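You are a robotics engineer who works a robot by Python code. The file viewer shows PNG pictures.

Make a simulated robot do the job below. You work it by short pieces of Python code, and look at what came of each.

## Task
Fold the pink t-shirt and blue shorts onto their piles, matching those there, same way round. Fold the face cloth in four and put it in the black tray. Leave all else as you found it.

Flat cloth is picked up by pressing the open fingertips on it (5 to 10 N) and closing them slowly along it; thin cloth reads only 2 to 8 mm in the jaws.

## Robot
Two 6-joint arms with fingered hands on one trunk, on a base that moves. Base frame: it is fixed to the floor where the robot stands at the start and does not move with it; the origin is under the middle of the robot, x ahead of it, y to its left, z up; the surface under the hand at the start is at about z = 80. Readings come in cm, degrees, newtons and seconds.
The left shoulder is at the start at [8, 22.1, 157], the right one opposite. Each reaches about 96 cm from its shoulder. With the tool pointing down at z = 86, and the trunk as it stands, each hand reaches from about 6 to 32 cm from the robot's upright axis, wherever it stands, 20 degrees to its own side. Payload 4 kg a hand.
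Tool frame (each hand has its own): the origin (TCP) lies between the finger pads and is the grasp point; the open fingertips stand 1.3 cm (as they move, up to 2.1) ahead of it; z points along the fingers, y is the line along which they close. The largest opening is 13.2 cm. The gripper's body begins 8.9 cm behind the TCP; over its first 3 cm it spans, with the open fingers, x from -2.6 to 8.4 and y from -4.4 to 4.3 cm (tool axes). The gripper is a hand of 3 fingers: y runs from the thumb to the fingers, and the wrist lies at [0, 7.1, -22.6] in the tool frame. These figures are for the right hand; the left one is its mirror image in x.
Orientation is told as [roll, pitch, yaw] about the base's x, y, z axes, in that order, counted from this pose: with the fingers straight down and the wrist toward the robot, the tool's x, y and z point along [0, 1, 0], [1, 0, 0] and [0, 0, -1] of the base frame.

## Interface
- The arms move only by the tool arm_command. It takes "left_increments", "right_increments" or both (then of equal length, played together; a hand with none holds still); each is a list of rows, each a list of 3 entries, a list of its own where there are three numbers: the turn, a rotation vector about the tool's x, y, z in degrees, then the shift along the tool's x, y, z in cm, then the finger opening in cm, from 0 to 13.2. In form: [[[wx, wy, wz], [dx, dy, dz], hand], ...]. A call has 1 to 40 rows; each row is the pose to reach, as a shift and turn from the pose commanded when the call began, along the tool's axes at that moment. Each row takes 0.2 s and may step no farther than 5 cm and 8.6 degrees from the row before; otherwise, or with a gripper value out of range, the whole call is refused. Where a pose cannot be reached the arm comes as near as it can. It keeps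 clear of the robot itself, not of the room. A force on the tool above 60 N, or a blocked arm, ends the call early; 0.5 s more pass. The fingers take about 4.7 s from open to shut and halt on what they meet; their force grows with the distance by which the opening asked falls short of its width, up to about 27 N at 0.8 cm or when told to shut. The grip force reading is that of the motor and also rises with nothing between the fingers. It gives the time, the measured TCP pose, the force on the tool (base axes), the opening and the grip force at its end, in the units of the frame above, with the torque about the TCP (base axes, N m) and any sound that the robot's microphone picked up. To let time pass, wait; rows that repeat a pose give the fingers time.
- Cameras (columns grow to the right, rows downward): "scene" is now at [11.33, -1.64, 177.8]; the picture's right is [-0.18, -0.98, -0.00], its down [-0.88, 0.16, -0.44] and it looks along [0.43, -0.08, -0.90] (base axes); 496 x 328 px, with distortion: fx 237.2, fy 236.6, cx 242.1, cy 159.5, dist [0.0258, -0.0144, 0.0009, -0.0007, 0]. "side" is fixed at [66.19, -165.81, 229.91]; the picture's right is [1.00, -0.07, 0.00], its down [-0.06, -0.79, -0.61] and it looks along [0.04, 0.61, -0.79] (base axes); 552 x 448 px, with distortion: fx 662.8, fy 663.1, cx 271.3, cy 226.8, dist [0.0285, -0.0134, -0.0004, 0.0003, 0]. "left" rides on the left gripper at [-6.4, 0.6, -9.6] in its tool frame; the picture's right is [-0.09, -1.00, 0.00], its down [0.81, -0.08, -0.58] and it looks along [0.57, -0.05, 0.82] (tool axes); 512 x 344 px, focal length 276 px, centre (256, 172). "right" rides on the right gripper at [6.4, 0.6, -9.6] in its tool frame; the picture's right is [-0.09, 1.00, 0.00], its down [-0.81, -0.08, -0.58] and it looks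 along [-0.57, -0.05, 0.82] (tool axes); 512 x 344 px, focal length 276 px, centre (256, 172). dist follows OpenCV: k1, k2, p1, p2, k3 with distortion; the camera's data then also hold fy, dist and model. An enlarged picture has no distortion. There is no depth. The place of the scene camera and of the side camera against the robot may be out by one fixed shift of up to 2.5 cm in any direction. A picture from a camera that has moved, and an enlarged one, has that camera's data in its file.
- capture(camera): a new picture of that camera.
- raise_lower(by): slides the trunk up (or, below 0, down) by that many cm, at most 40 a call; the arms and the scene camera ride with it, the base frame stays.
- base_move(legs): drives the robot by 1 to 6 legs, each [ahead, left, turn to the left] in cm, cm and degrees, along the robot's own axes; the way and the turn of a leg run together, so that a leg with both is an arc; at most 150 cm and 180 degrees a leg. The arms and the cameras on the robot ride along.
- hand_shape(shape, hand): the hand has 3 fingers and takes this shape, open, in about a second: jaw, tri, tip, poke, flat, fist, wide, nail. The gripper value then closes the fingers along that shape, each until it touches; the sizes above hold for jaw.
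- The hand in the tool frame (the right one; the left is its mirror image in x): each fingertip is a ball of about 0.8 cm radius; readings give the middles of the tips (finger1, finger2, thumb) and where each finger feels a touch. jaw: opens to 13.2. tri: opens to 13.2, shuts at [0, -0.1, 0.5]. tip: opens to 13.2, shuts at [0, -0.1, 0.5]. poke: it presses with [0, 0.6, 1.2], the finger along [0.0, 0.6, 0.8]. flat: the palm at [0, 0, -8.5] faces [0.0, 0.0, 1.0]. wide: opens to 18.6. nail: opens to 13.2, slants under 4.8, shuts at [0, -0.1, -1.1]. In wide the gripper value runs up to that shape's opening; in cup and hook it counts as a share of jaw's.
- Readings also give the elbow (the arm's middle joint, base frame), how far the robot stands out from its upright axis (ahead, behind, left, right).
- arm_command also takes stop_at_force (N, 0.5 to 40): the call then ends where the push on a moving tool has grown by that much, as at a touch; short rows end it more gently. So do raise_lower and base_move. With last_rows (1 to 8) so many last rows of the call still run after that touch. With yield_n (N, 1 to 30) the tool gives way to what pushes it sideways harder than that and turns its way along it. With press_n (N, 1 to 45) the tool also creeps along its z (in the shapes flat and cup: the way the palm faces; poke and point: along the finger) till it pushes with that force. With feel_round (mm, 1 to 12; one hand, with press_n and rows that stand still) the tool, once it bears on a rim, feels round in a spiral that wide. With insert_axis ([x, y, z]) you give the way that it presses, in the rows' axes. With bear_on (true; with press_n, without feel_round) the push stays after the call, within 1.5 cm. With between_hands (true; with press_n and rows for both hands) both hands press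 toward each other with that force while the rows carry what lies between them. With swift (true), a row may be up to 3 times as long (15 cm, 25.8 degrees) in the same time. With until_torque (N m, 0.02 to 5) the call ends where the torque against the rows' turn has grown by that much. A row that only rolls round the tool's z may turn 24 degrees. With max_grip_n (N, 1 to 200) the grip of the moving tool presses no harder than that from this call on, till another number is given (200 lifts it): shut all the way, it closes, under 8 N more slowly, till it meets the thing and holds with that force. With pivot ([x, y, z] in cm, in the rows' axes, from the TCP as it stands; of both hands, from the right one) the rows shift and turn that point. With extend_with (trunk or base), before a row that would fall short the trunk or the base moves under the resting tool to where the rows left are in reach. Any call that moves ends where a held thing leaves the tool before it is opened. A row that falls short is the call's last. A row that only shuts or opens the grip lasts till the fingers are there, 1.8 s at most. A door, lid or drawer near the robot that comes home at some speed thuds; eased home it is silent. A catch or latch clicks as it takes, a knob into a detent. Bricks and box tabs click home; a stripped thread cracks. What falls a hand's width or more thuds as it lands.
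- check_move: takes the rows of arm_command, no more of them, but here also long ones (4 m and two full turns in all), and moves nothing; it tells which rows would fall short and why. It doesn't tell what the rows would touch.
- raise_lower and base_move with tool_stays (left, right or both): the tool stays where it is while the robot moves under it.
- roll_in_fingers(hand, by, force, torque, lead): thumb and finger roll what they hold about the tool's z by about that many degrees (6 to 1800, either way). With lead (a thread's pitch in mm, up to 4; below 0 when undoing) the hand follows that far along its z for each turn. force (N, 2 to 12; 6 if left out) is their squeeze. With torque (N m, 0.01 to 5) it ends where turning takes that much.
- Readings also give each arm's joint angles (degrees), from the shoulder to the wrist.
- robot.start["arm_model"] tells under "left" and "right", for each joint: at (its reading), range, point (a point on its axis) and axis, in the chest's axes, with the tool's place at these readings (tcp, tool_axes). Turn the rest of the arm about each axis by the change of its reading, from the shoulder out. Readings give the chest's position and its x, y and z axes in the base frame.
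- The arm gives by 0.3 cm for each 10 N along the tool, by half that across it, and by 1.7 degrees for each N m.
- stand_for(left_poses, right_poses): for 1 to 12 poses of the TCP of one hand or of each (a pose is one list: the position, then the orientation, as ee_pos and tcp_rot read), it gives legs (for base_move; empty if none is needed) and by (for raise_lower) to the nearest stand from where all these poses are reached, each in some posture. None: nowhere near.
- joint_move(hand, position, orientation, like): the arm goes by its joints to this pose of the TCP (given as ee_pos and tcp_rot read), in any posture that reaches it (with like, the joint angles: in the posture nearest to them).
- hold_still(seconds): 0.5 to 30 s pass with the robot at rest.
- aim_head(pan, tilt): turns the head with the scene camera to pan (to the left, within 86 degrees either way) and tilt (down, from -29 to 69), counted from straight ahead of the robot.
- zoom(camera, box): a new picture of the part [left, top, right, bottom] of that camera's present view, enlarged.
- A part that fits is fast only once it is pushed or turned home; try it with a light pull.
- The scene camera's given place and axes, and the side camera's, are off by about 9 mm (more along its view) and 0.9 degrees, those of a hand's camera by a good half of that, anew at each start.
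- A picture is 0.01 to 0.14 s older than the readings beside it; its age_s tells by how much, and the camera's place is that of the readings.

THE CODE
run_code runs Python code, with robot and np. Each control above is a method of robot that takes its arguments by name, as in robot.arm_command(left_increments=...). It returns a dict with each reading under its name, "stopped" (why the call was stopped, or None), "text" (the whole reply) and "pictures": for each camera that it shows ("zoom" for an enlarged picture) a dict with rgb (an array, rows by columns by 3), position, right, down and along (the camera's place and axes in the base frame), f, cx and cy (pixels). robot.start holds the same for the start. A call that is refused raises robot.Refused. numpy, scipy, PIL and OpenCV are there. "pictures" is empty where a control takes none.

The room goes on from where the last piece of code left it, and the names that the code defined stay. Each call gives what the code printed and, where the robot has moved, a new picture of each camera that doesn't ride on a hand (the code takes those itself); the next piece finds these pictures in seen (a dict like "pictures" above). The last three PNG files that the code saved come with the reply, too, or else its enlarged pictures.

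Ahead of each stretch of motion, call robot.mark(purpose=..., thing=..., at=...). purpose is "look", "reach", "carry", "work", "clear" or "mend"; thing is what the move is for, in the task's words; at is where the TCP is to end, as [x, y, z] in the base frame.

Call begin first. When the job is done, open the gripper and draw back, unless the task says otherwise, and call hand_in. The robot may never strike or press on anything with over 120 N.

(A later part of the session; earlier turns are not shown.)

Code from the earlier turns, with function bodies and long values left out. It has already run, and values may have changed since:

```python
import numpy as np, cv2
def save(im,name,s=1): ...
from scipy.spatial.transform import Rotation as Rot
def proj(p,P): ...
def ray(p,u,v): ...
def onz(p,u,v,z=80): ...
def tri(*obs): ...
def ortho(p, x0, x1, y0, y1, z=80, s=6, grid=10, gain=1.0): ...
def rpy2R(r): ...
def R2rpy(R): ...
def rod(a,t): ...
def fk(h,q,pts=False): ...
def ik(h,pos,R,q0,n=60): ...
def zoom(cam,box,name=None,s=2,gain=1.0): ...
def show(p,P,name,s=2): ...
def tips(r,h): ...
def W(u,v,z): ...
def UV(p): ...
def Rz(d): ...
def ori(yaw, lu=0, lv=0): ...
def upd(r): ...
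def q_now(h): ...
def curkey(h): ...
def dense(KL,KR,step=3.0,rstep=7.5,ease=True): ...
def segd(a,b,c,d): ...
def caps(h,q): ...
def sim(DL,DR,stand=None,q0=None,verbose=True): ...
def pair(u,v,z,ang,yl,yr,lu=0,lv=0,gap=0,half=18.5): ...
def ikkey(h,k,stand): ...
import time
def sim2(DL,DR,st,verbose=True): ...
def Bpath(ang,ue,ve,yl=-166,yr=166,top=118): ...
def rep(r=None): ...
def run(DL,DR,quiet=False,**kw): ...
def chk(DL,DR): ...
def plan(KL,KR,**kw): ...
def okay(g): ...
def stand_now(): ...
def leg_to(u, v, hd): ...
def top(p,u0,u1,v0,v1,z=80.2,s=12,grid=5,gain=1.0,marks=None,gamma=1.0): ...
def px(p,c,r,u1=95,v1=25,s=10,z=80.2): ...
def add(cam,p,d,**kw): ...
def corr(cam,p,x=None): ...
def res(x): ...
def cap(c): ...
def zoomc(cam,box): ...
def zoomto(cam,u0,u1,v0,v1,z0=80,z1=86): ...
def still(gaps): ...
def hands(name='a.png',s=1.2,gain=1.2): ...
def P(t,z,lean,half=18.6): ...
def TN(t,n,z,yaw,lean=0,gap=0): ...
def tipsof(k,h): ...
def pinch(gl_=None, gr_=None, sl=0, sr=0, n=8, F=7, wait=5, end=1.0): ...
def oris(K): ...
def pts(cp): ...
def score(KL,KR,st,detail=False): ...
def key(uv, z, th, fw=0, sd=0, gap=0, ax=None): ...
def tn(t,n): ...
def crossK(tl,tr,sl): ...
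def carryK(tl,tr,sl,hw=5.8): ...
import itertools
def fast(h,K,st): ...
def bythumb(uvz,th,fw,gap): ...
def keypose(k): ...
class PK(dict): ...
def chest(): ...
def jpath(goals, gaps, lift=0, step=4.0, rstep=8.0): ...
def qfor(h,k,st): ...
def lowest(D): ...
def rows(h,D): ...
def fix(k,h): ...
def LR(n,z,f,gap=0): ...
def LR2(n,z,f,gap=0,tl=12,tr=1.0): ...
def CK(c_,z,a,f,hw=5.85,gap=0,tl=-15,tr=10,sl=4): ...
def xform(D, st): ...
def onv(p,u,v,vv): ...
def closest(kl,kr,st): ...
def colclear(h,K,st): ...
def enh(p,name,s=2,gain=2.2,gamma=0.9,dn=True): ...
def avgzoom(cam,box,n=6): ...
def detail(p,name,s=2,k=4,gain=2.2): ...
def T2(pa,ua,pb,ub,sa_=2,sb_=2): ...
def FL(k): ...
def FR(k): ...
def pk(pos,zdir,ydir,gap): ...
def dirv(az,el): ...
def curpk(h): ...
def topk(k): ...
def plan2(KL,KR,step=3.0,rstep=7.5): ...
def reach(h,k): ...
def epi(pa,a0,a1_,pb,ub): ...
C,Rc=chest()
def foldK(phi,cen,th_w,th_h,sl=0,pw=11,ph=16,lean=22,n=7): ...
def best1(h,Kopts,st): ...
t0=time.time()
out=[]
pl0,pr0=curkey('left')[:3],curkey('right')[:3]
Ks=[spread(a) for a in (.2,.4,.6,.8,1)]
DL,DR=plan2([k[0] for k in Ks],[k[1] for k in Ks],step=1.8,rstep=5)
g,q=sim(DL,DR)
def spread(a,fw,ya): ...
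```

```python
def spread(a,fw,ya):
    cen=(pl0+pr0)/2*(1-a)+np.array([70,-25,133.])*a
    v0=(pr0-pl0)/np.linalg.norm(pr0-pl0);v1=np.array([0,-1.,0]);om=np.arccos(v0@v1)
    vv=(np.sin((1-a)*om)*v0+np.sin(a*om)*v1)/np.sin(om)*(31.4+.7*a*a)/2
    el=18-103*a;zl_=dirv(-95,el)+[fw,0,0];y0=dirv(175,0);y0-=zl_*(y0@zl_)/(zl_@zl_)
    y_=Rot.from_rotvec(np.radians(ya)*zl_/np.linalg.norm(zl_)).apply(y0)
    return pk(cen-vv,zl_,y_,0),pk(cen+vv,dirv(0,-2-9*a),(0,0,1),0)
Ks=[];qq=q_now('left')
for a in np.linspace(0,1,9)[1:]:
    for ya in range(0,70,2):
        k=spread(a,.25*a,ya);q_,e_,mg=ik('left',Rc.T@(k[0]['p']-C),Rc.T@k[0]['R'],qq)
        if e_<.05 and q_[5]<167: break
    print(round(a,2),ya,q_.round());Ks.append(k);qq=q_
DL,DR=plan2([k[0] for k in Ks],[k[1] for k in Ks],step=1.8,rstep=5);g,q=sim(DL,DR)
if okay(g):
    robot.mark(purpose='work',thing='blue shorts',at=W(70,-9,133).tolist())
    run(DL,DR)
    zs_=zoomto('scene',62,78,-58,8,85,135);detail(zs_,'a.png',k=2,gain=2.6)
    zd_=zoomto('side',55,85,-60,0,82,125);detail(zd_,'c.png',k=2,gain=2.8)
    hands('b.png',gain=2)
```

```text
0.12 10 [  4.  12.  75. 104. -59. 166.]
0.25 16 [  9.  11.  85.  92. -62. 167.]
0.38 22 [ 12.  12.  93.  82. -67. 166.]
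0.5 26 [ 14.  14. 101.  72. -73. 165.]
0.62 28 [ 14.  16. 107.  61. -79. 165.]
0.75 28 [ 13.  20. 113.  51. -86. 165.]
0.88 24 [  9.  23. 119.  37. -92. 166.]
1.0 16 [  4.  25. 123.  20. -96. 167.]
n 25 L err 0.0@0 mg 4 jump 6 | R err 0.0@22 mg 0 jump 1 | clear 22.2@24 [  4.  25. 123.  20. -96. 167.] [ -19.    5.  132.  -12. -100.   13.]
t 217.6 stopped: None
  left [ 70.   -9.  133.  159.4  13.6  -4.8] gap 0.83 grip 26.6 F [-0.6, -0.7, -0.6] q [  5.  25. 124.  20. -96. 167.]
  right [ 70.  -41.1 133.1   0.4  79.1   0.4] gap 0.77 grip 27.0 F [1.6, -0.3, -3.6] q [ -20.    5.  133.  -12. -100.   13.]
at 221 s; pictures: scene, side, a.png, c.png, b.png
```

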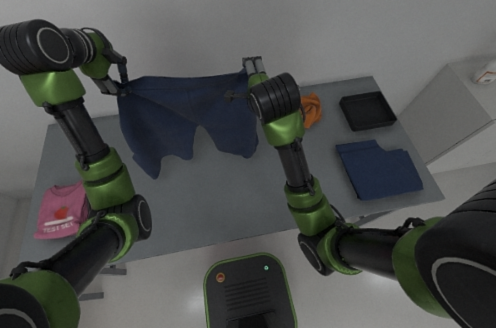

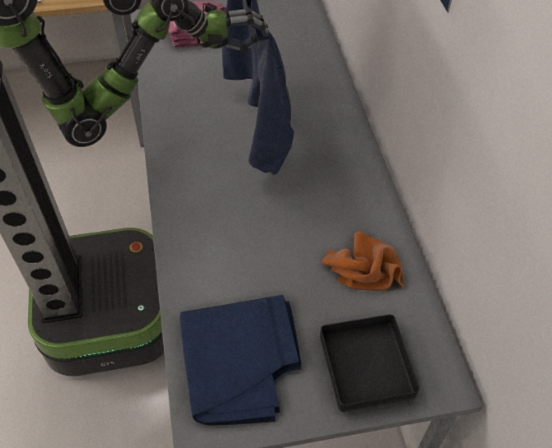

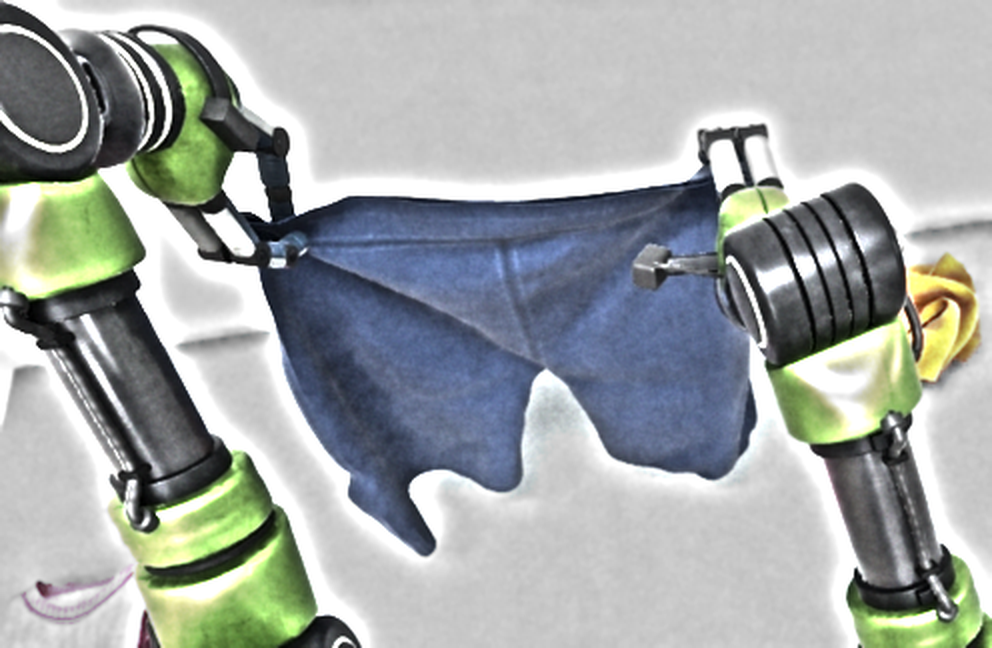

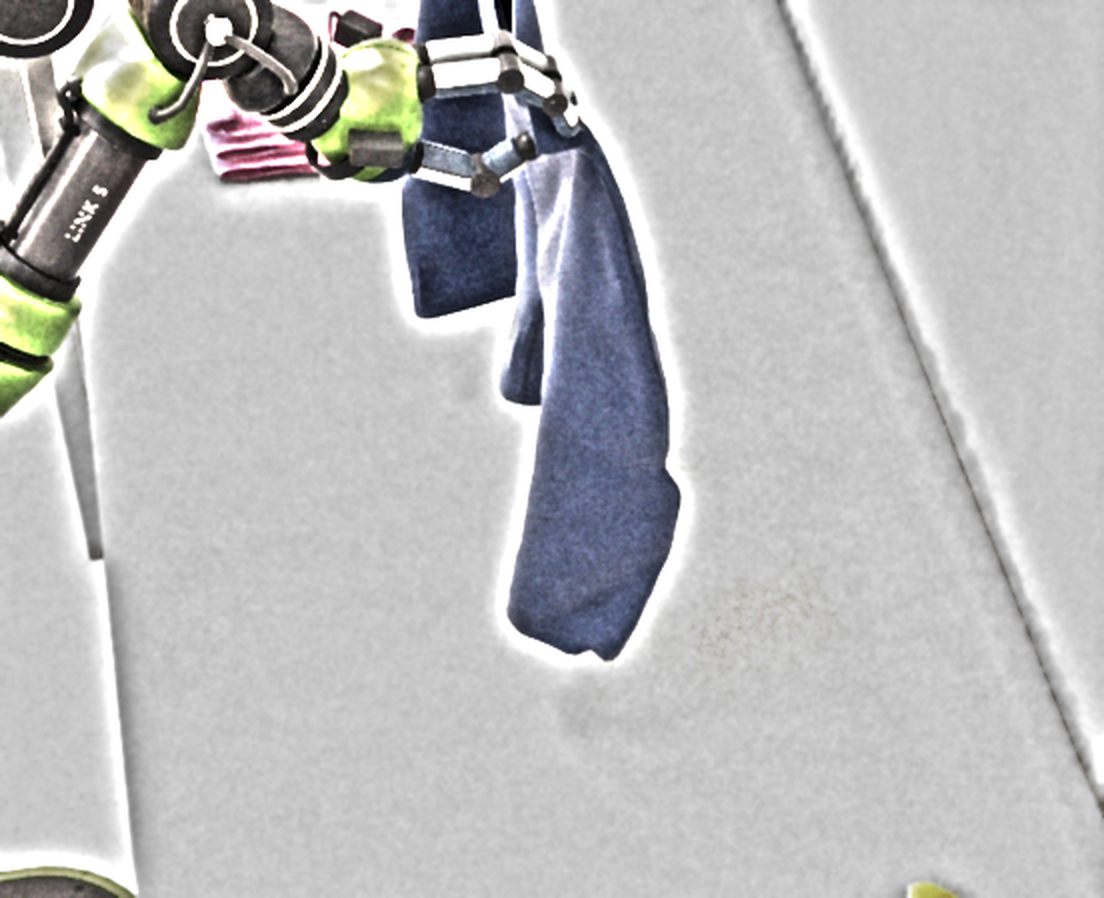

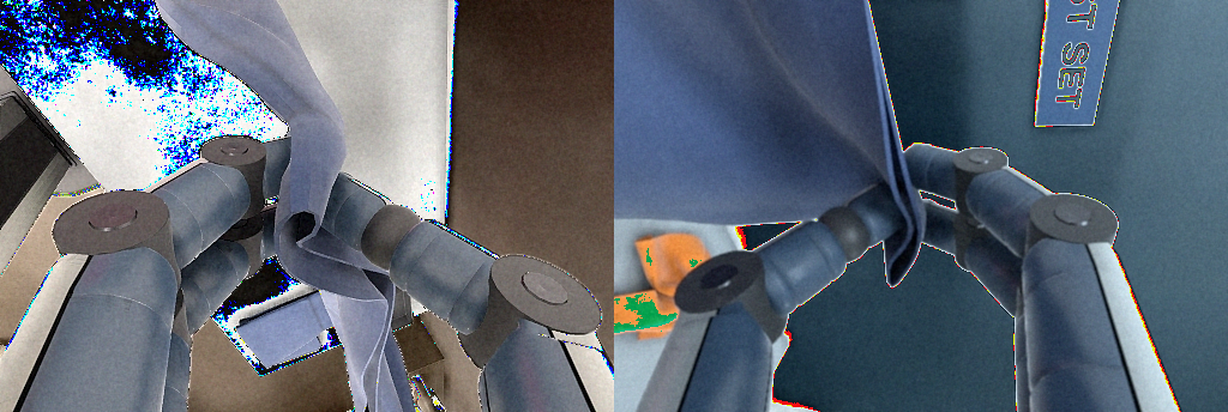

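```python
def hands(name='a.png',s=1.2,gain=1.2):
    a=cap('left');b=cap('right');save(np.clip(np.hstack([a['rgb'],b['rgb']])*float(gain),0,255),name,s);return a,b
def WK(u,z,ll,lr,gap=0,hw=16.1,vc=-25,th=-20):
    return FL(key((u,vc+hw),z,th,ll,0,gap,0)),FR(key((u,vc-hw),z,180,lr,0,gap,0))
for H in (150,147,144):
  for ub1,ub2 in ((-12,14),(-14,16)):
    A=[WK(45,129,25,85),WK(47,125,22,80),WK(63,108,8,58)];B=[WK(63,108,8,58),WK(74,96,0,46),WK(85,83.8,-5,38)]
    DA=dense([k[0] for k in A],[k[1] for k in A]);DB=dense([k[0] for k in B],[k[1] for k in B])
    print(H,ub1,ub2);score(*DA,(ub1,-30,0,H),True);score(*DB,(ub2,-30,0,H),True)
```

```text
150 -12 14
L [105.  85.  12.  40.  22.  57.   8. 149.  80.] R [ 86.  69.   9.  52.  15.  84. 159. 149.  67.] clear 20.4 11
L [105.  64.  20.  -7.  35.  22.  12. 137.  74.] R [ 85.  56.  19.  -0.  13.  60. 153. 158.  64.] clear 20.0 12
150 -14 16
L [105.  87.  16.  32.  24.  54.   8. 149.  86.] R [ 87.  72.  12.  45.  16.  82. 159. 150.  72.] clear 20.4 11
L [105.  61.  17.  -0.  35.  29.  12. 141.  68.] R [ 84.  53.  16.   6.  13.  66. 151. 157.  58.] clear 20.0 12
147 -12 14
L [105.  89.  12.  44.  17.  61.   7. 149.  80.] R [ 86.  74.   7.  56.   9.  88. 160. 149.  67.] clear 20.4 11
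L [105.  66.  17.   0.  30.  32.  10. 143.  74.] R [ 85.  58.  15.   7.   7.  70. 153. 157.  64.] clear 20.0 12
147 -14 16
L [105.  91.  16.  36.  19.  58.   7. 149.  86.] R [ 87.  76.  10.  49.  10.  86. 160. 150.  72.] clear 20.4 11
L [105.  64.  14.   7.  30.  37.  10. 145.  68.] R [ 84.  55.  12.  13.   7.  73. 152. 157.  58.] clear 20.0 12
144 -12 14
L [105.  93.  12.  47.  12.  65.   5. 149.  80.] R [ 86.  78.   5.  61.   3.  93. 161. 149.  67.] clear 20.4 11
L [105.  70.  15.   7.  25.  40.   9. 146.  74.] R [ 85.  61.  12.  14.   1.  77. 154. 157.  64.] clear 20.0 12
144 -14 16
L [105.  95.  16.  39.  15.  62.   6. 149.  86.] R [ 87.  80.   9.  53.   5.  91. 161. 150.  72.] clear 20.4 11
L [105.  67.  12.  14.  24.  44.   9. 147.  68.] R [ 84.  58.   9.  20.   1.  79. 153. 157.  58.] clear 20.0 12
at 221 s; pictures: none, as the robot has not moved
```

```python
A=[WK(47.5,124.5,16,76),WK(63,108,8,58)];B=[WK(63,108,8,58),WK(74,96,0,46),WK(85,83.8,-4,38)]
DB=dense([k[0] for k in B],[k[1] for k in B]);score(*DB,(19,-30,0,152),True);print(colclear('left',DB[0],(19,-30,0,152)),colclear('right',DB[1],(19,-30,0,152)))
robot.mark(purpose='carry',thing='blue shorts',at=W(85,-9,83.8).tolist())
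r=upd(robot.base_move(legs=[leg_to(-15,-30.3,0)]));print(r['stopped'],stand_now())
r=upd(robot.raise_lower(by=-6.4));rep()
DL,DR=plan([k[0] for k in A],[k[1] for k in A],step=2,rstep=5);g,q=sim(DL,DR)
if okay(g):
    run(DL,DR)
    zs_=zoomto('scene',35,70,-60,10,80,110);detail(zs_,'a.png',k=2,gain=2.4)
    zd_=zoomto('side',35,70,-60,8,80,110);detail(zd_,'c.png',k=2,gain=2.4)
```

```text
L [104.  55.  15.   5.  39.  30.  13. 142.  60.] R [ 81.  47.  15.   9.  17.  66. 148. 157.  50.] clear 20.0 12
19.30227810155597 19.976146766142296
None [-14.88 -30.27  -0.1  158.43]
t 226.3 stopped: None
  left [ 45.3  -9.4 126.7 159.   13.6  -4.9] gap 0.83 grip 27.4 F [-0.1, -0.5, -0.1] q [  5.  25. 124.  20. -96. 167.]
  right [ 45.1 -41.4 126.8   0.1  79.1  -0. ] gap 0.74 grip 26.8 F [1.0, -0.7, -3.7] q [ -20.    5.  133.  -12. -100.   13.]
n 15 L err 0.0@13 mg 6 jump 6 | R err 0.0@14 mg 15 jump 5 | clear 19.6@11 [  2.  38.  66.  16. -59. 155.] [-12.  29.  75.  -3. -87.  11.]
t 230.8 stopped: None
  left [ 63.   -8.9 107.9 159.9   8.1   0.1] gap 0.83 grip 27.4 F [0.5, -0.9, 0.1] q [  2.  37.  68.  16. -60. 155.]
  right [ 63.  -41.1 108.   -0.2  58.1  -0.2] gap 0.74 grip 27.0 F [1.1, 0.8, -2.2] q [-12.  28.  77.  -4. -87.  11.]
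at 231 s; pictures: scene, side, a.png, c.png
```

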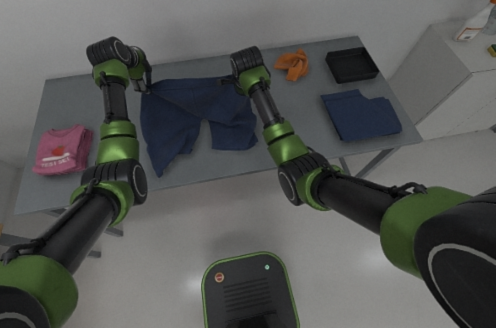

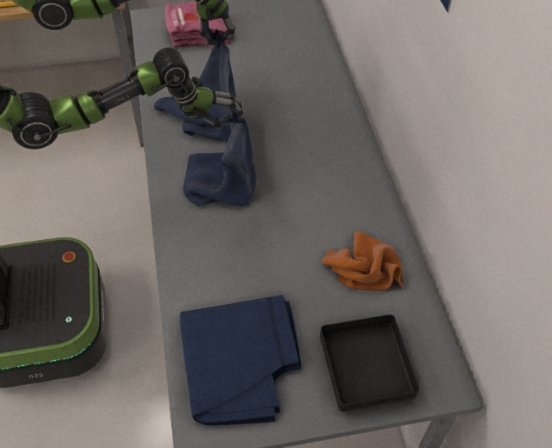

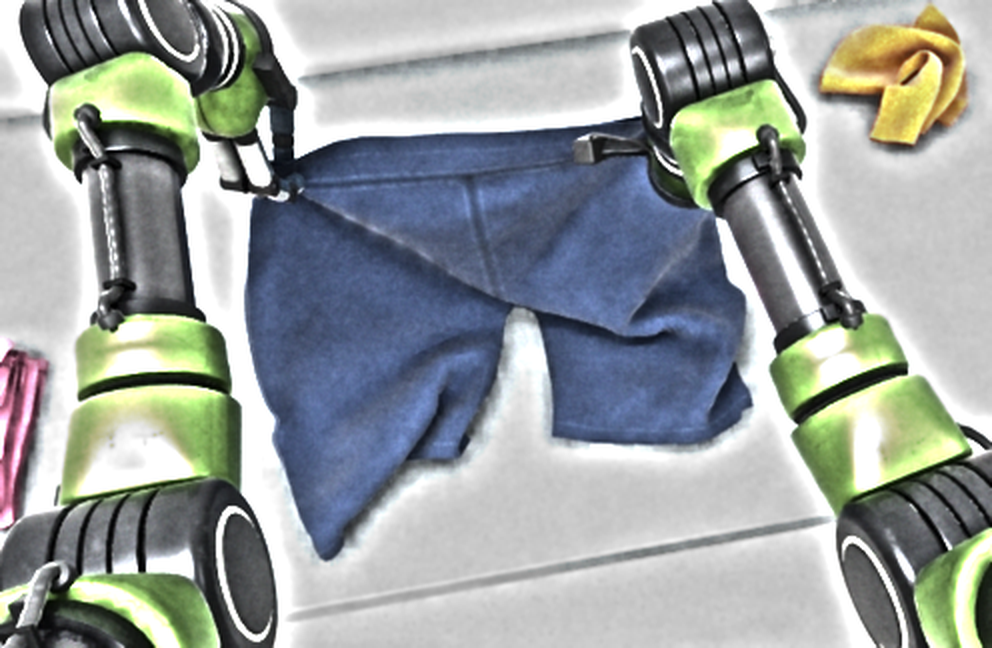

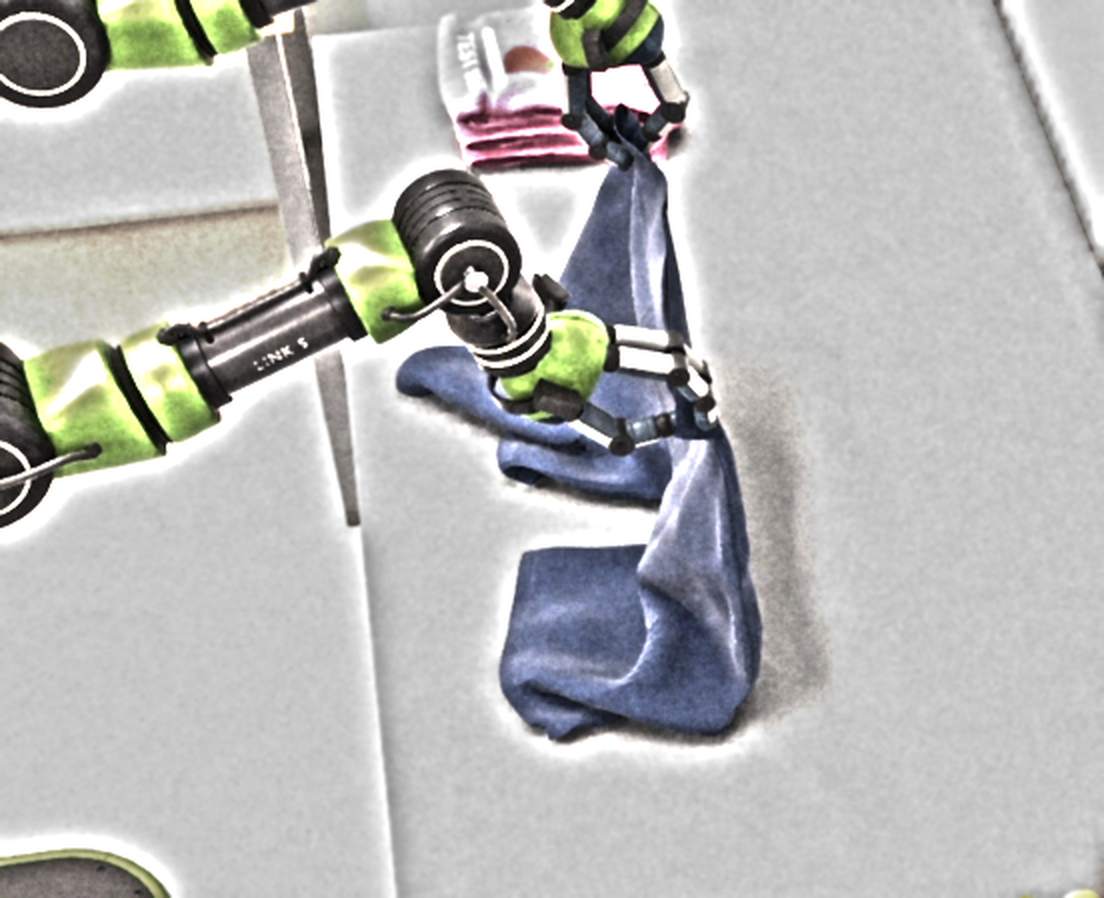

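```python
r=upd(robot.base_move(legs=[leg_to(20,-30.3,0)],tool_stays='both'));rep();print(stand_now())
B=[WK(76,97,0,46),WK(86.3,84,-3,39)]
DL,DR=plan([k[0] for k in B],[k[1] for k in B],step=2,rstep=5);g,q=sim(DL,DR)
if okay(g) and not r['stopped']:
    run(DL,DR)
    zs_=zoomto('scene',35,92,-62,12,80,82);save(top(zs_,33,95,-62,12,z=80.5,s=12,gain=2),'a.png')
    zd_=zoomto('side',35,92,-60,8,80,85);detail(zd_,'c.png',k=2,gain=2.4);hands('b.png',gain=1.8)
```

```text
t 238.3 stopped: None
  left [ 63.4  -8.9 108.1 160.    8.    0. ] gap 0.83 grip 27.3 F [-0.9, -0.6, -0.3] q [  4. -15. 136.  16. -77. 158.]
  right [ 63.3 -41.2 108.   -0.1  58.1  -0.1] gap 0.74 grip 27.8 F [1.4, 1.3, -2.3] q [-30. -22. 135.  -9. -98.  28.]
[ 20.5  -30.27  -0.1  152.01]
n 19 L err 0.0@0 mg 13 jump 8 | R err 0.0@17 mg 14 jump 7 | clear 19.2@16 [  2.  29.  43.  22. -39. 146.] [-13.  25.  48.   0. -74.  13.]
t 242.9 stopped: None
  left [ 86.2  -8.8  84.  159.9  -3.   -0.1] gap 0.83 grip 27.6 F [-1.0, -0.1, 0.2] q [  2.  27.  47.  22. -41. 146.]
  right [ 86.2 -41.1  84.1   0.   39.1  -0. ] gap 0.74 grip 27.3 F [1.1, 0.9, -0.7] q [-13.  23.  51.   0. -75.  13.]
at 243 s; pictures: scene, side, a.png, c.png, b.png
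```

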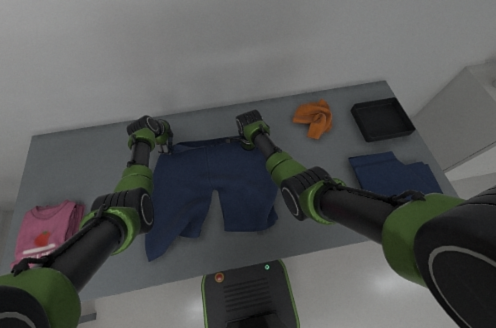

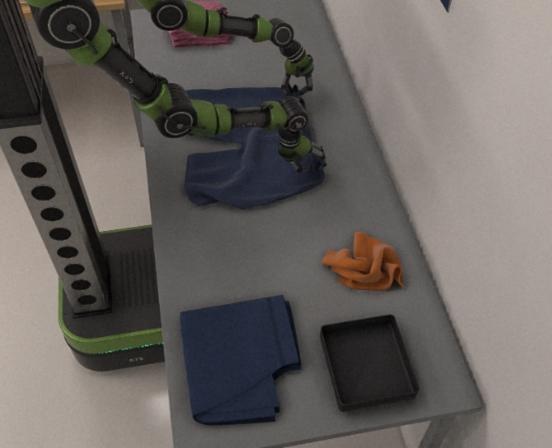

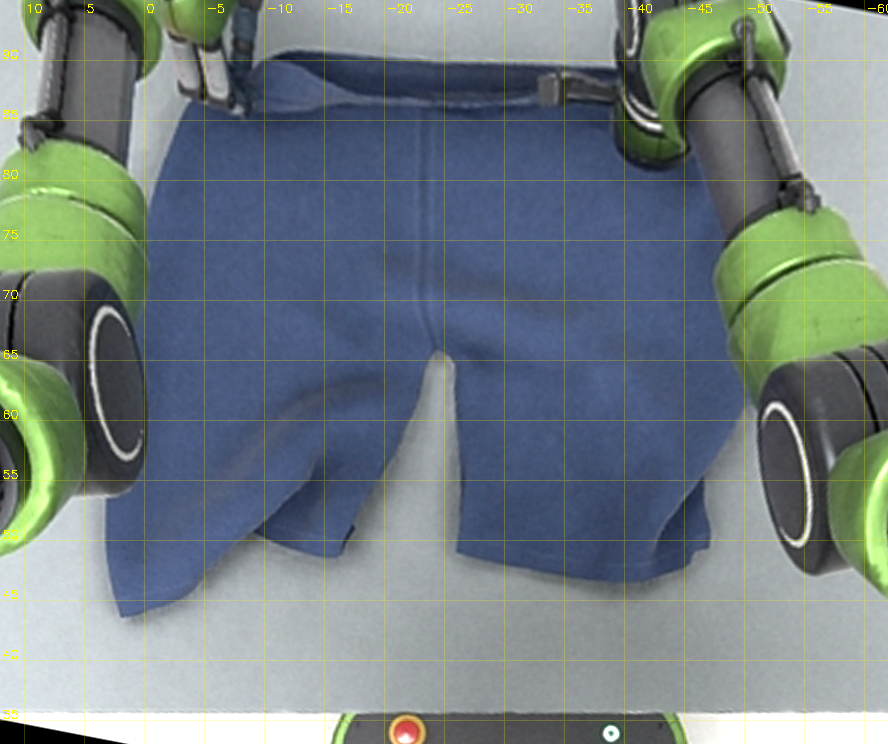

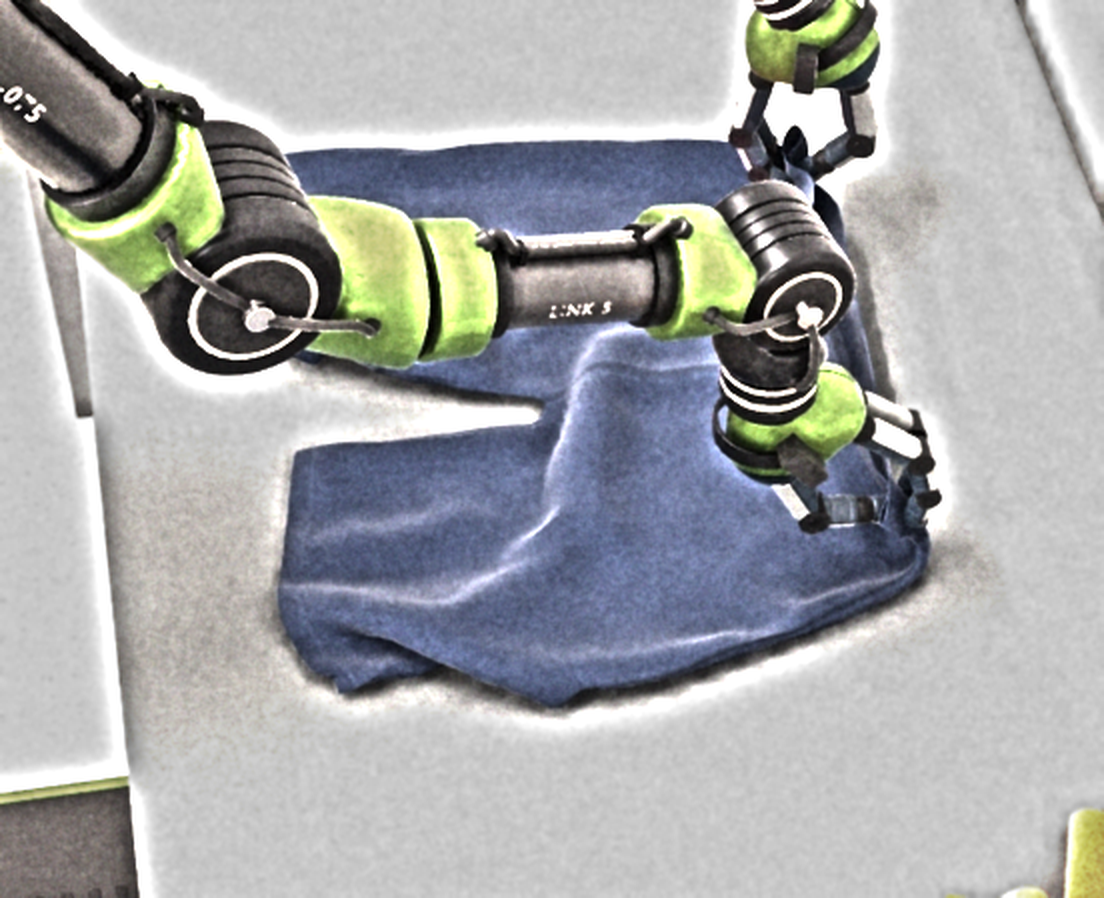

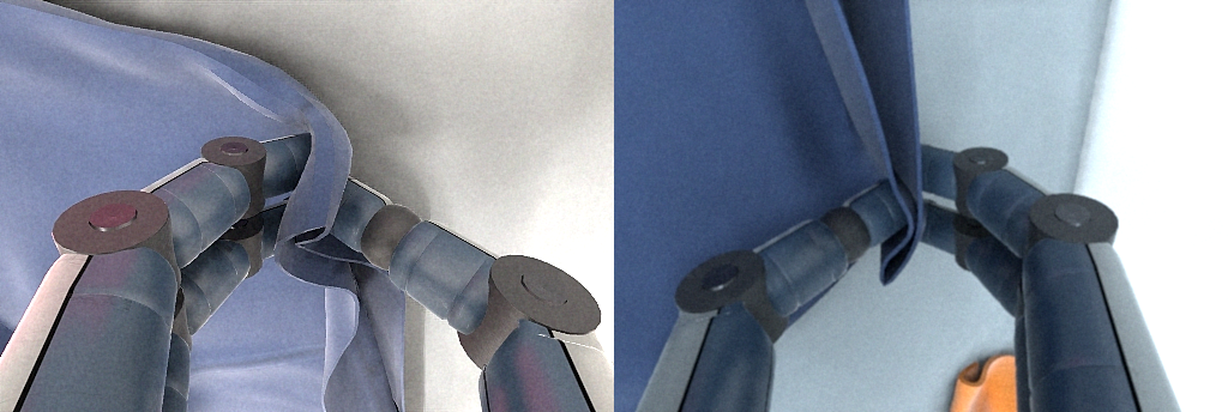

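```python
B=[WK(88,84,6,42,3.6),WK(91,84.2,16,46,4.5),WK(94,85.5,26,52,4.5),WK(92,93,25,52,4.5)]
KL=[k[0] for k in B]+[FL(key((68,3),100,-25,8,0,4.5,0))];KR=[k[1] for k in B]+[FR(key((70,-55),101,-230,35,0,4.5,0))]
KR[-1]=list(KR[-1]);KR[-1][3]=-60
DL,DR=plan(KL,KR,step=3,rstep=6);g,q=sim(DL,DR);t=chk(DL,DR);print(t[:150])
if okay(g) and 'short' not in t:
    robot.mark(purpose='clear',thing='blue shorts',at=W(68,3,100).tolist())
    run(DL,DR)
    zs_=zoomto('scene',35,95,-62,12,80,82);save(top(zs_,33,98,-62,12,z=80.5,s=12,gain=2),'a.png')
    zd_=zoomto('side',38,95,-60,8,80,83);detail(zd_,'c.png',k=2,gain=2.4);a1,b1=hands('b.png',gain=1.8)
```

```text
n 27 L err 0.0@3 mg 26 jump 26 | R err 0.0@9 mg 11 jump 13 | clear 19.1@6 [ 25.  -6. 115.  34. -75. 130.] [  16.   -7.  115.   37. -104.   44.]
every row is in reach
left fingertips at the last pose, as now bent (base frame): [[67.0, 11.6, 99.6], [66.2, 9.4, 99.4], [67.7, 10.1, 100.1]]
right f
t 249.4 stopped: None
  left [ 68.    2.9  99.9 155.    7.9  -0.2] gap 4.48 grip 0.1 F [0.4, 0.7, 0.8] q [ 25.  -6. 115.  34. -75. 130.]
  right [ 70.1 -55.  100.9 -59.7  34.9   0.1] gap 4.42 grip 0.0 F [0.7, 1.2, -1.2] q [  15.   -7.  115.   37. -104.   44.]
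at 249 s; pictures: scene, side, a.png, c.png, b.png
```

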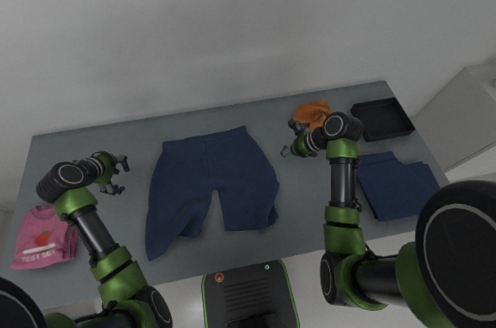

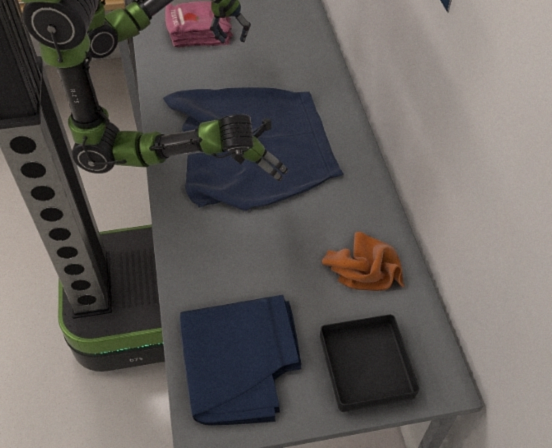

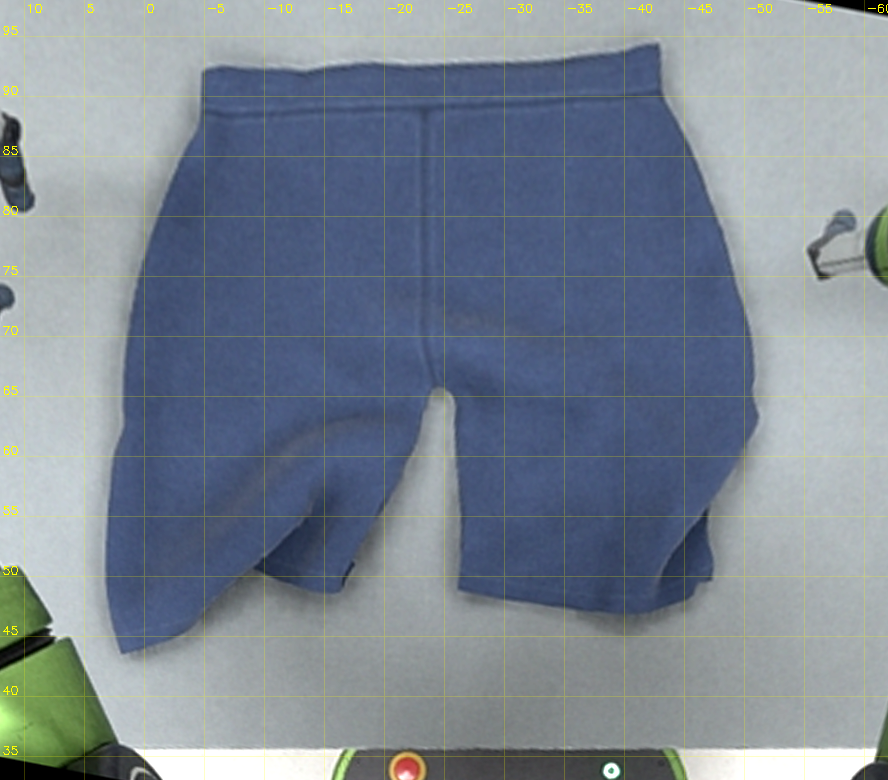

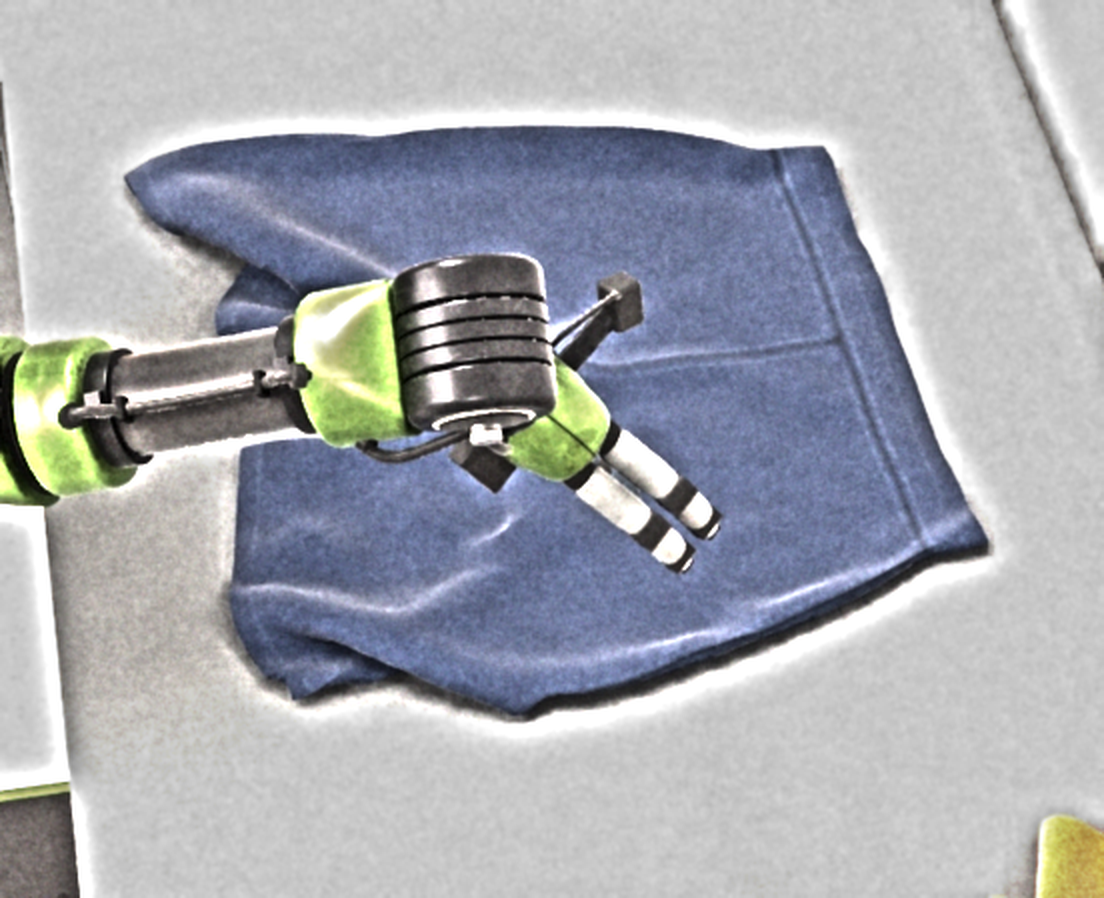

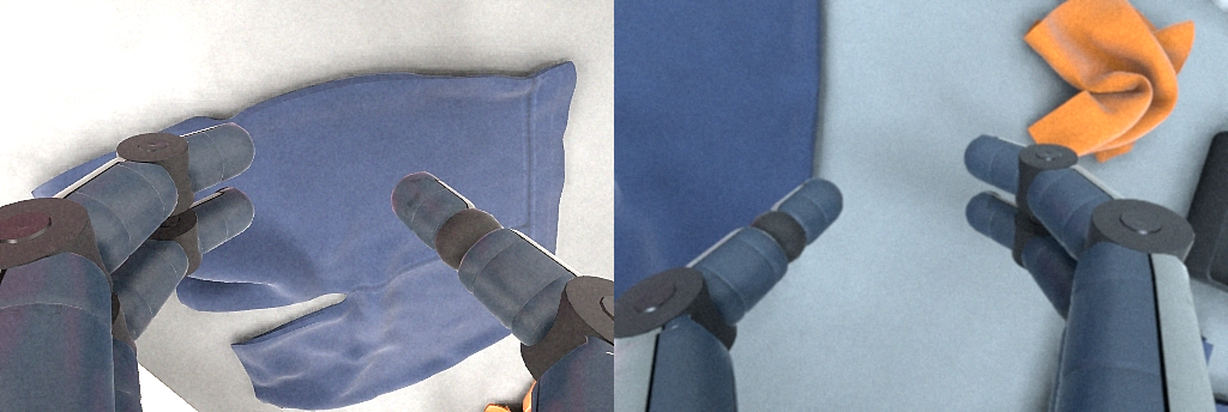

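```python
def boxof(cam,u0,u1,v0,v1,z0=80,z1=83):
    p=cap(cam);P=np.array([W(u,v,z) for u in (u0,u1) for v in (v0,v1) for z in (z0,z1)]);uv=proj(p,P);H_,Wd=p['rgb'].shape[:2]
    return [max(0,np.nanmin(uv[:,0])),max(0,np.nanmin(uv[:,1])),min(Wd,np.nanmax(uv[:,0])),min(H_,np.nanmax(uv[:,1]))]
q1=avgzoom('scene',boxof('scene',44,66,-55,-30),3);detail(q1,'a.png',k=2,gain=2.8)
q2=avgzoom('side',boxof('side',44,66,-53,-38),3);detail(q2,'b.png',k=2,gain=2.8)
q3=avgzoom('scene',boxof('scene',42,66,-24,5),3);detail(q3,'c.png',k=2,gain=2.8)
```

```text
at 249 s; pictures: a.png, b.png, c.png
```

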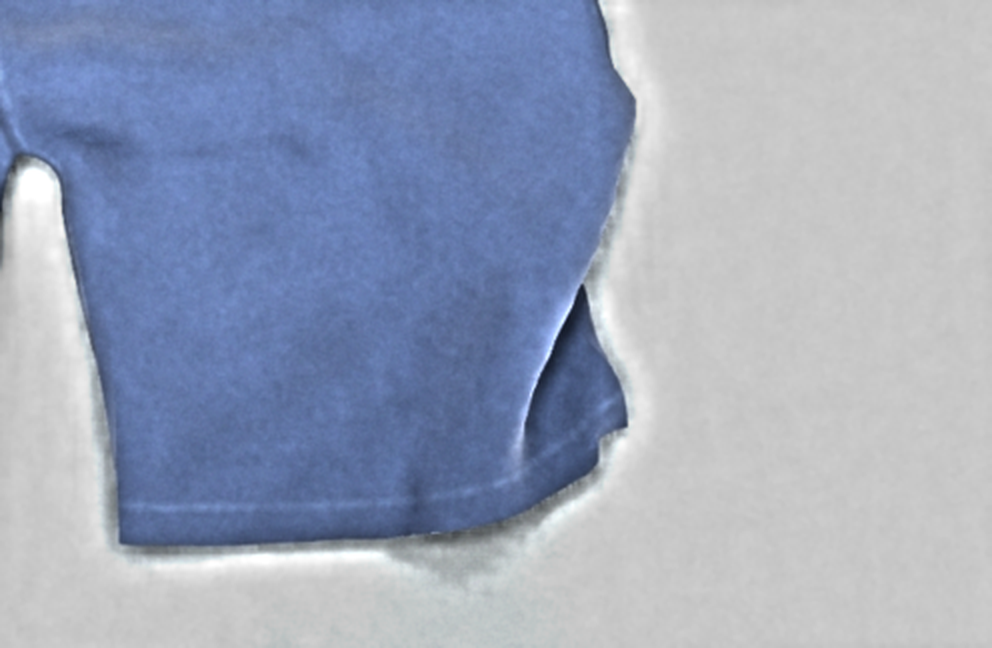

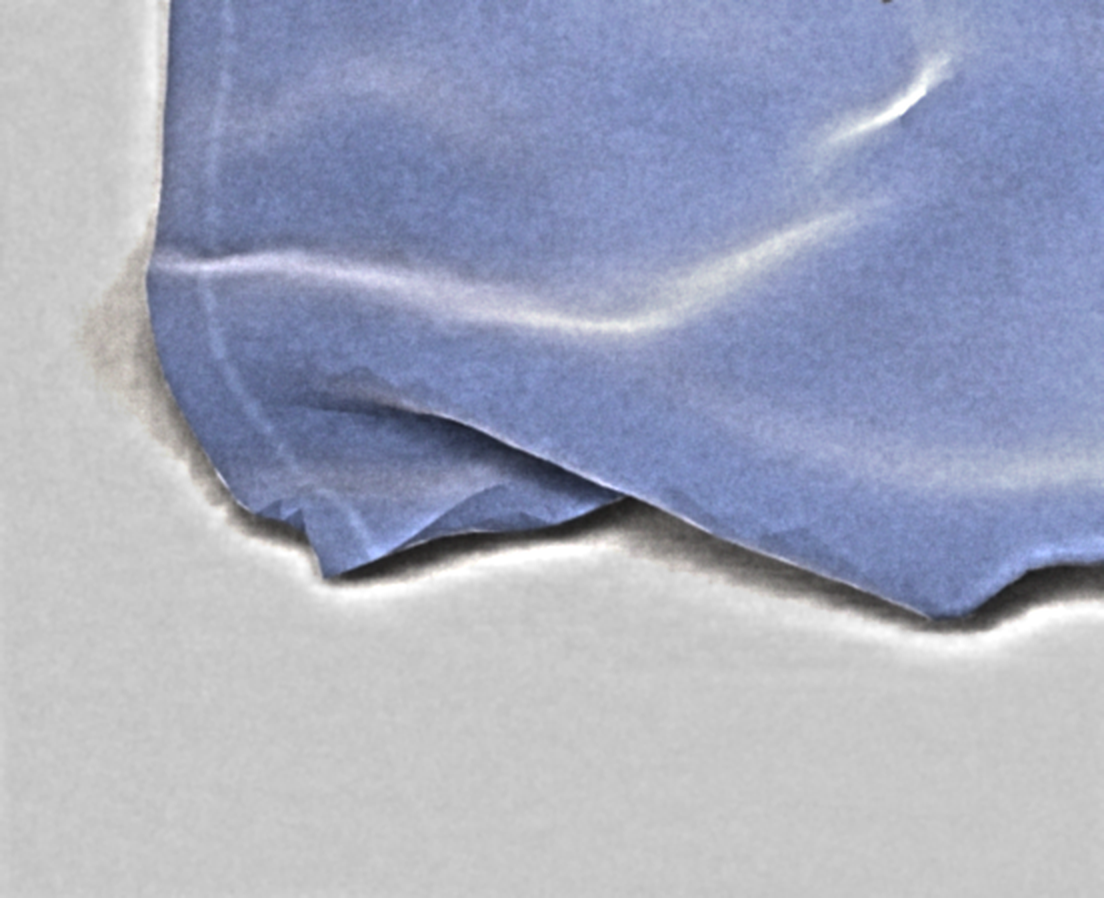

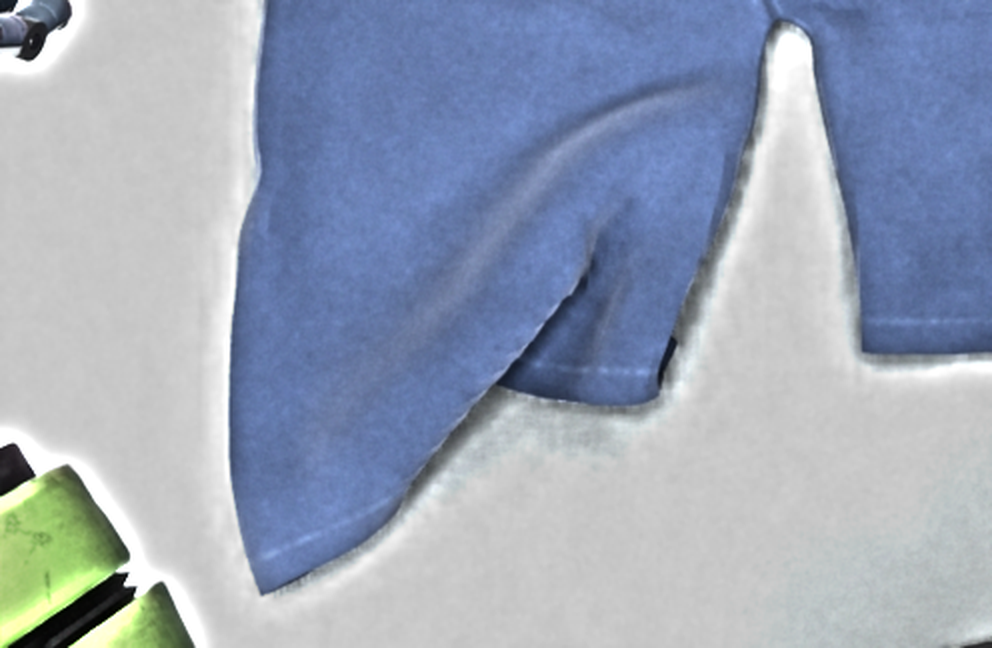

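```python
print(T2(q1,(628,427),q2,(325,577)),T2(q1,(582,287),q2,(628,497)),T2(q1,(636,100),q2,(935,618)))
def foldK2(a,cv=-24.0,rw=16.3,rh=24.3,uw=89.5,uh=46.5,lw=0,lh=0,thw=90,thh=75,gap=0):
    c_=np.cos(np.pi*a);s_=np.sin(np.pi*a)
    return key((uh,cv+rh*c_),81.5+2*a+(rh+2)*s_,thh,22*a+lh*s_,0,gap,90-40*s_),key((uw,cv+rw*c_),81.5+2*a+(rw-1)*s_,thw,22*a,0,gap,90)
def stsearch(KL,KR,us,vs,hds,Hs,n=5):
    out=[]
    for st in itertools.product(us,vs,hds,Hs):
        s=min(fast('left',KL,st)[0].min(),fast('right',KR,st)[0].min())
        if s<-5: continue
        s=min(s,score(KL,KR,st),3*(colclear('left',KL,st)-12),3*(colclear('right',KR,st)-12));out.append((round(s,1),st))
    return sorted(out,key=lambda x:-x[0])[:n]
for lh in (0,15):
  for thh in (65,80):
    K1=[foldK2(a,lh=lh,thh=thh) for a in np.linspace(0,.5,4)];K2=[foldK2(a,lh=lh,thh=thh) for a in np.linspace(.5,1,4)]
    print(lh,thh,stsearch([k[0] for k in K1],[k[1] for k in K1],(16,20,24),range(-60,-15,7),(20,35,50),(144,148,152),2),stsearch([k[0] for k in K2],[k[1] for k in K2],(16,20,24),range(-88,-35,7),(20,35,50,65),(144,148,152),2))
```

```text
(array([ 49.6, -47.3,  80.4]), np.float64(0.07)) (array([ 55.9, -46.8,  80.8]), np.float64(0.48)) (array([ 62.7, -51.2,  81. ]), np.float64(0.3))
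0 65 [(np.float64(1.5), (24, -39, 50, 148)), (np.float64(0.1), (20, -39, 50, 144))] [(np.float64(17.3), (24, -74, 65, 148)), (np.float64(16.9), (20, -74, 65, 144))]
0 80 [(np.float64(-3.6), (24, -46, 50, 144))] [(np.float64(20.1), (24, -74, 65, 148)), (np.float64(14.9), (24, -74, 65, 144))]
15 65 [(np.float64(4.8), (24, -39, 50, 148)), (np.float64(4.7), (24, -39, 50, 144))] [(np.float64(20.3), (24, -74, 65, 148)), (np.float64(19.1), (24, -74, 65, 144))]
15 80 [(np.float64(-0.0), (24, -46, 50, 144)), (np.float64(-1.7), (24, -39, 50, 148))] [(np.float64(20.3), (24, -74, 65, 148)), (np.float64(14.9), (24, -74, 65, 144))]
at 249 s; pictures: none, as the robot has not moved
```

```python
SA=(24,-40,51,146)
hl=key((46,1),93,64,0,0,3.8);ql=qfor('left',hl,SA);print(ql)
kr1=key((52,-47),90,95,0,0,1.0);qr=qfor('right',kr1,stand_now());print(qr)
DL,DR=jpath({'left':[ql],'right':[qr]},{'left':3.8,'right':1.0})
# the right hand is quicker: it goes on down while the left still turns
_,DR=plan(None,[FR(kr1),FR(key((51.3,-45.7),82.8,95,0,0,0))],step=2,rstep=5)
DR=DR+[DR[-1]]*(len(DL)-len(DR))
g,q=sim(DL,DR);print(len(DL),lowest(DL));t=chk(DL,DR);print(t[:150])
if okay(g) and 'short' not in t:
    robot.mark(purpose='reach',thing='blue shorts right hem corner',at=W(51.3,-45.7,82).tolist())
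    run(DL,DR)
    b1=cap('right');enh(b1,'b.png',gain=1.8)
```

```text
[ -25.84   -4.22  112.52  -24.47  -76.58 -142.32]
[  4.13 -20.64 111.72  39.78 -96.89  83.72]
Traceback (most recent call last):
  File "code85", line 7, in <module>
    DR=DR+[DR[-1]]*(len(DL)-len(DR))
       ~~^~~~~~~~~~~~~~~~~~~~~~~~~~~
ValueError: operands could not be broadcast together with shapes (17,7) (26,7)
at 249 s; pictures: none, as the robot has not moved
```

```python
_,DR=plan(None,[FR(kr1),FR(key((51.3,-45.7),82.8,95,0,0,0))],step=1.0,rstep=2.5)
DR=list(DR);print(len(DL),len(DR))
n=max(len(DL),len(DR));DL=list(DL)+[DL[-1]]*(n-len(DL));DR=DR+[DR[-1]]*(n-len(DR))
g,q=sim(DL,DR);print(len(DL),lowest(DL));t=chk(DL,DR);print(t[:150])
if okay(g) and 'short' not in t:
    robot.mark(purpose='reach',thing='blue shorts right hem corner',at=W(51.3,-45.7,82).tolist())
    run(DL,DR)
    b1=cap('right');enh(b1,'b.png',gain=1.8)
```

```text
43 32
n 43 L err 0.0@0 mg 30 jump 7 | R err 0.0@1 mg 6 jump 3 | clear 18.5@42 [ -26.   -4.  113.  -24.  -77. -142.] [  1. -20.  99.  40. -86.  78.]
43 98.91362274699209
every row is in reach
left fingertips at the last pose, as now bent (base frame): [[66.1, -16.4, 98.3], [67.4, -18.4, 98.8], [72.0, -14.2, 98.3]]
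righ
t 260.1 stopped: None
  left [  66.2  -21.7   98.9 -167.1    0.2    0. ] gap 3.87 grip 0.1 F [-0.1, -0.2, 0.5] q [ -26.   -5.  113.  -25.  -76. -142.]
  right [ 51.3 -45.7  82.8 -84.9   0.1  -0.2] gap 0.0 grip 3.0 F [0.4, 0.7, 0.9] q [  0. -20. 100.  40. -85.  79.]
at 260 s; pictures: scene, side, b.png
```

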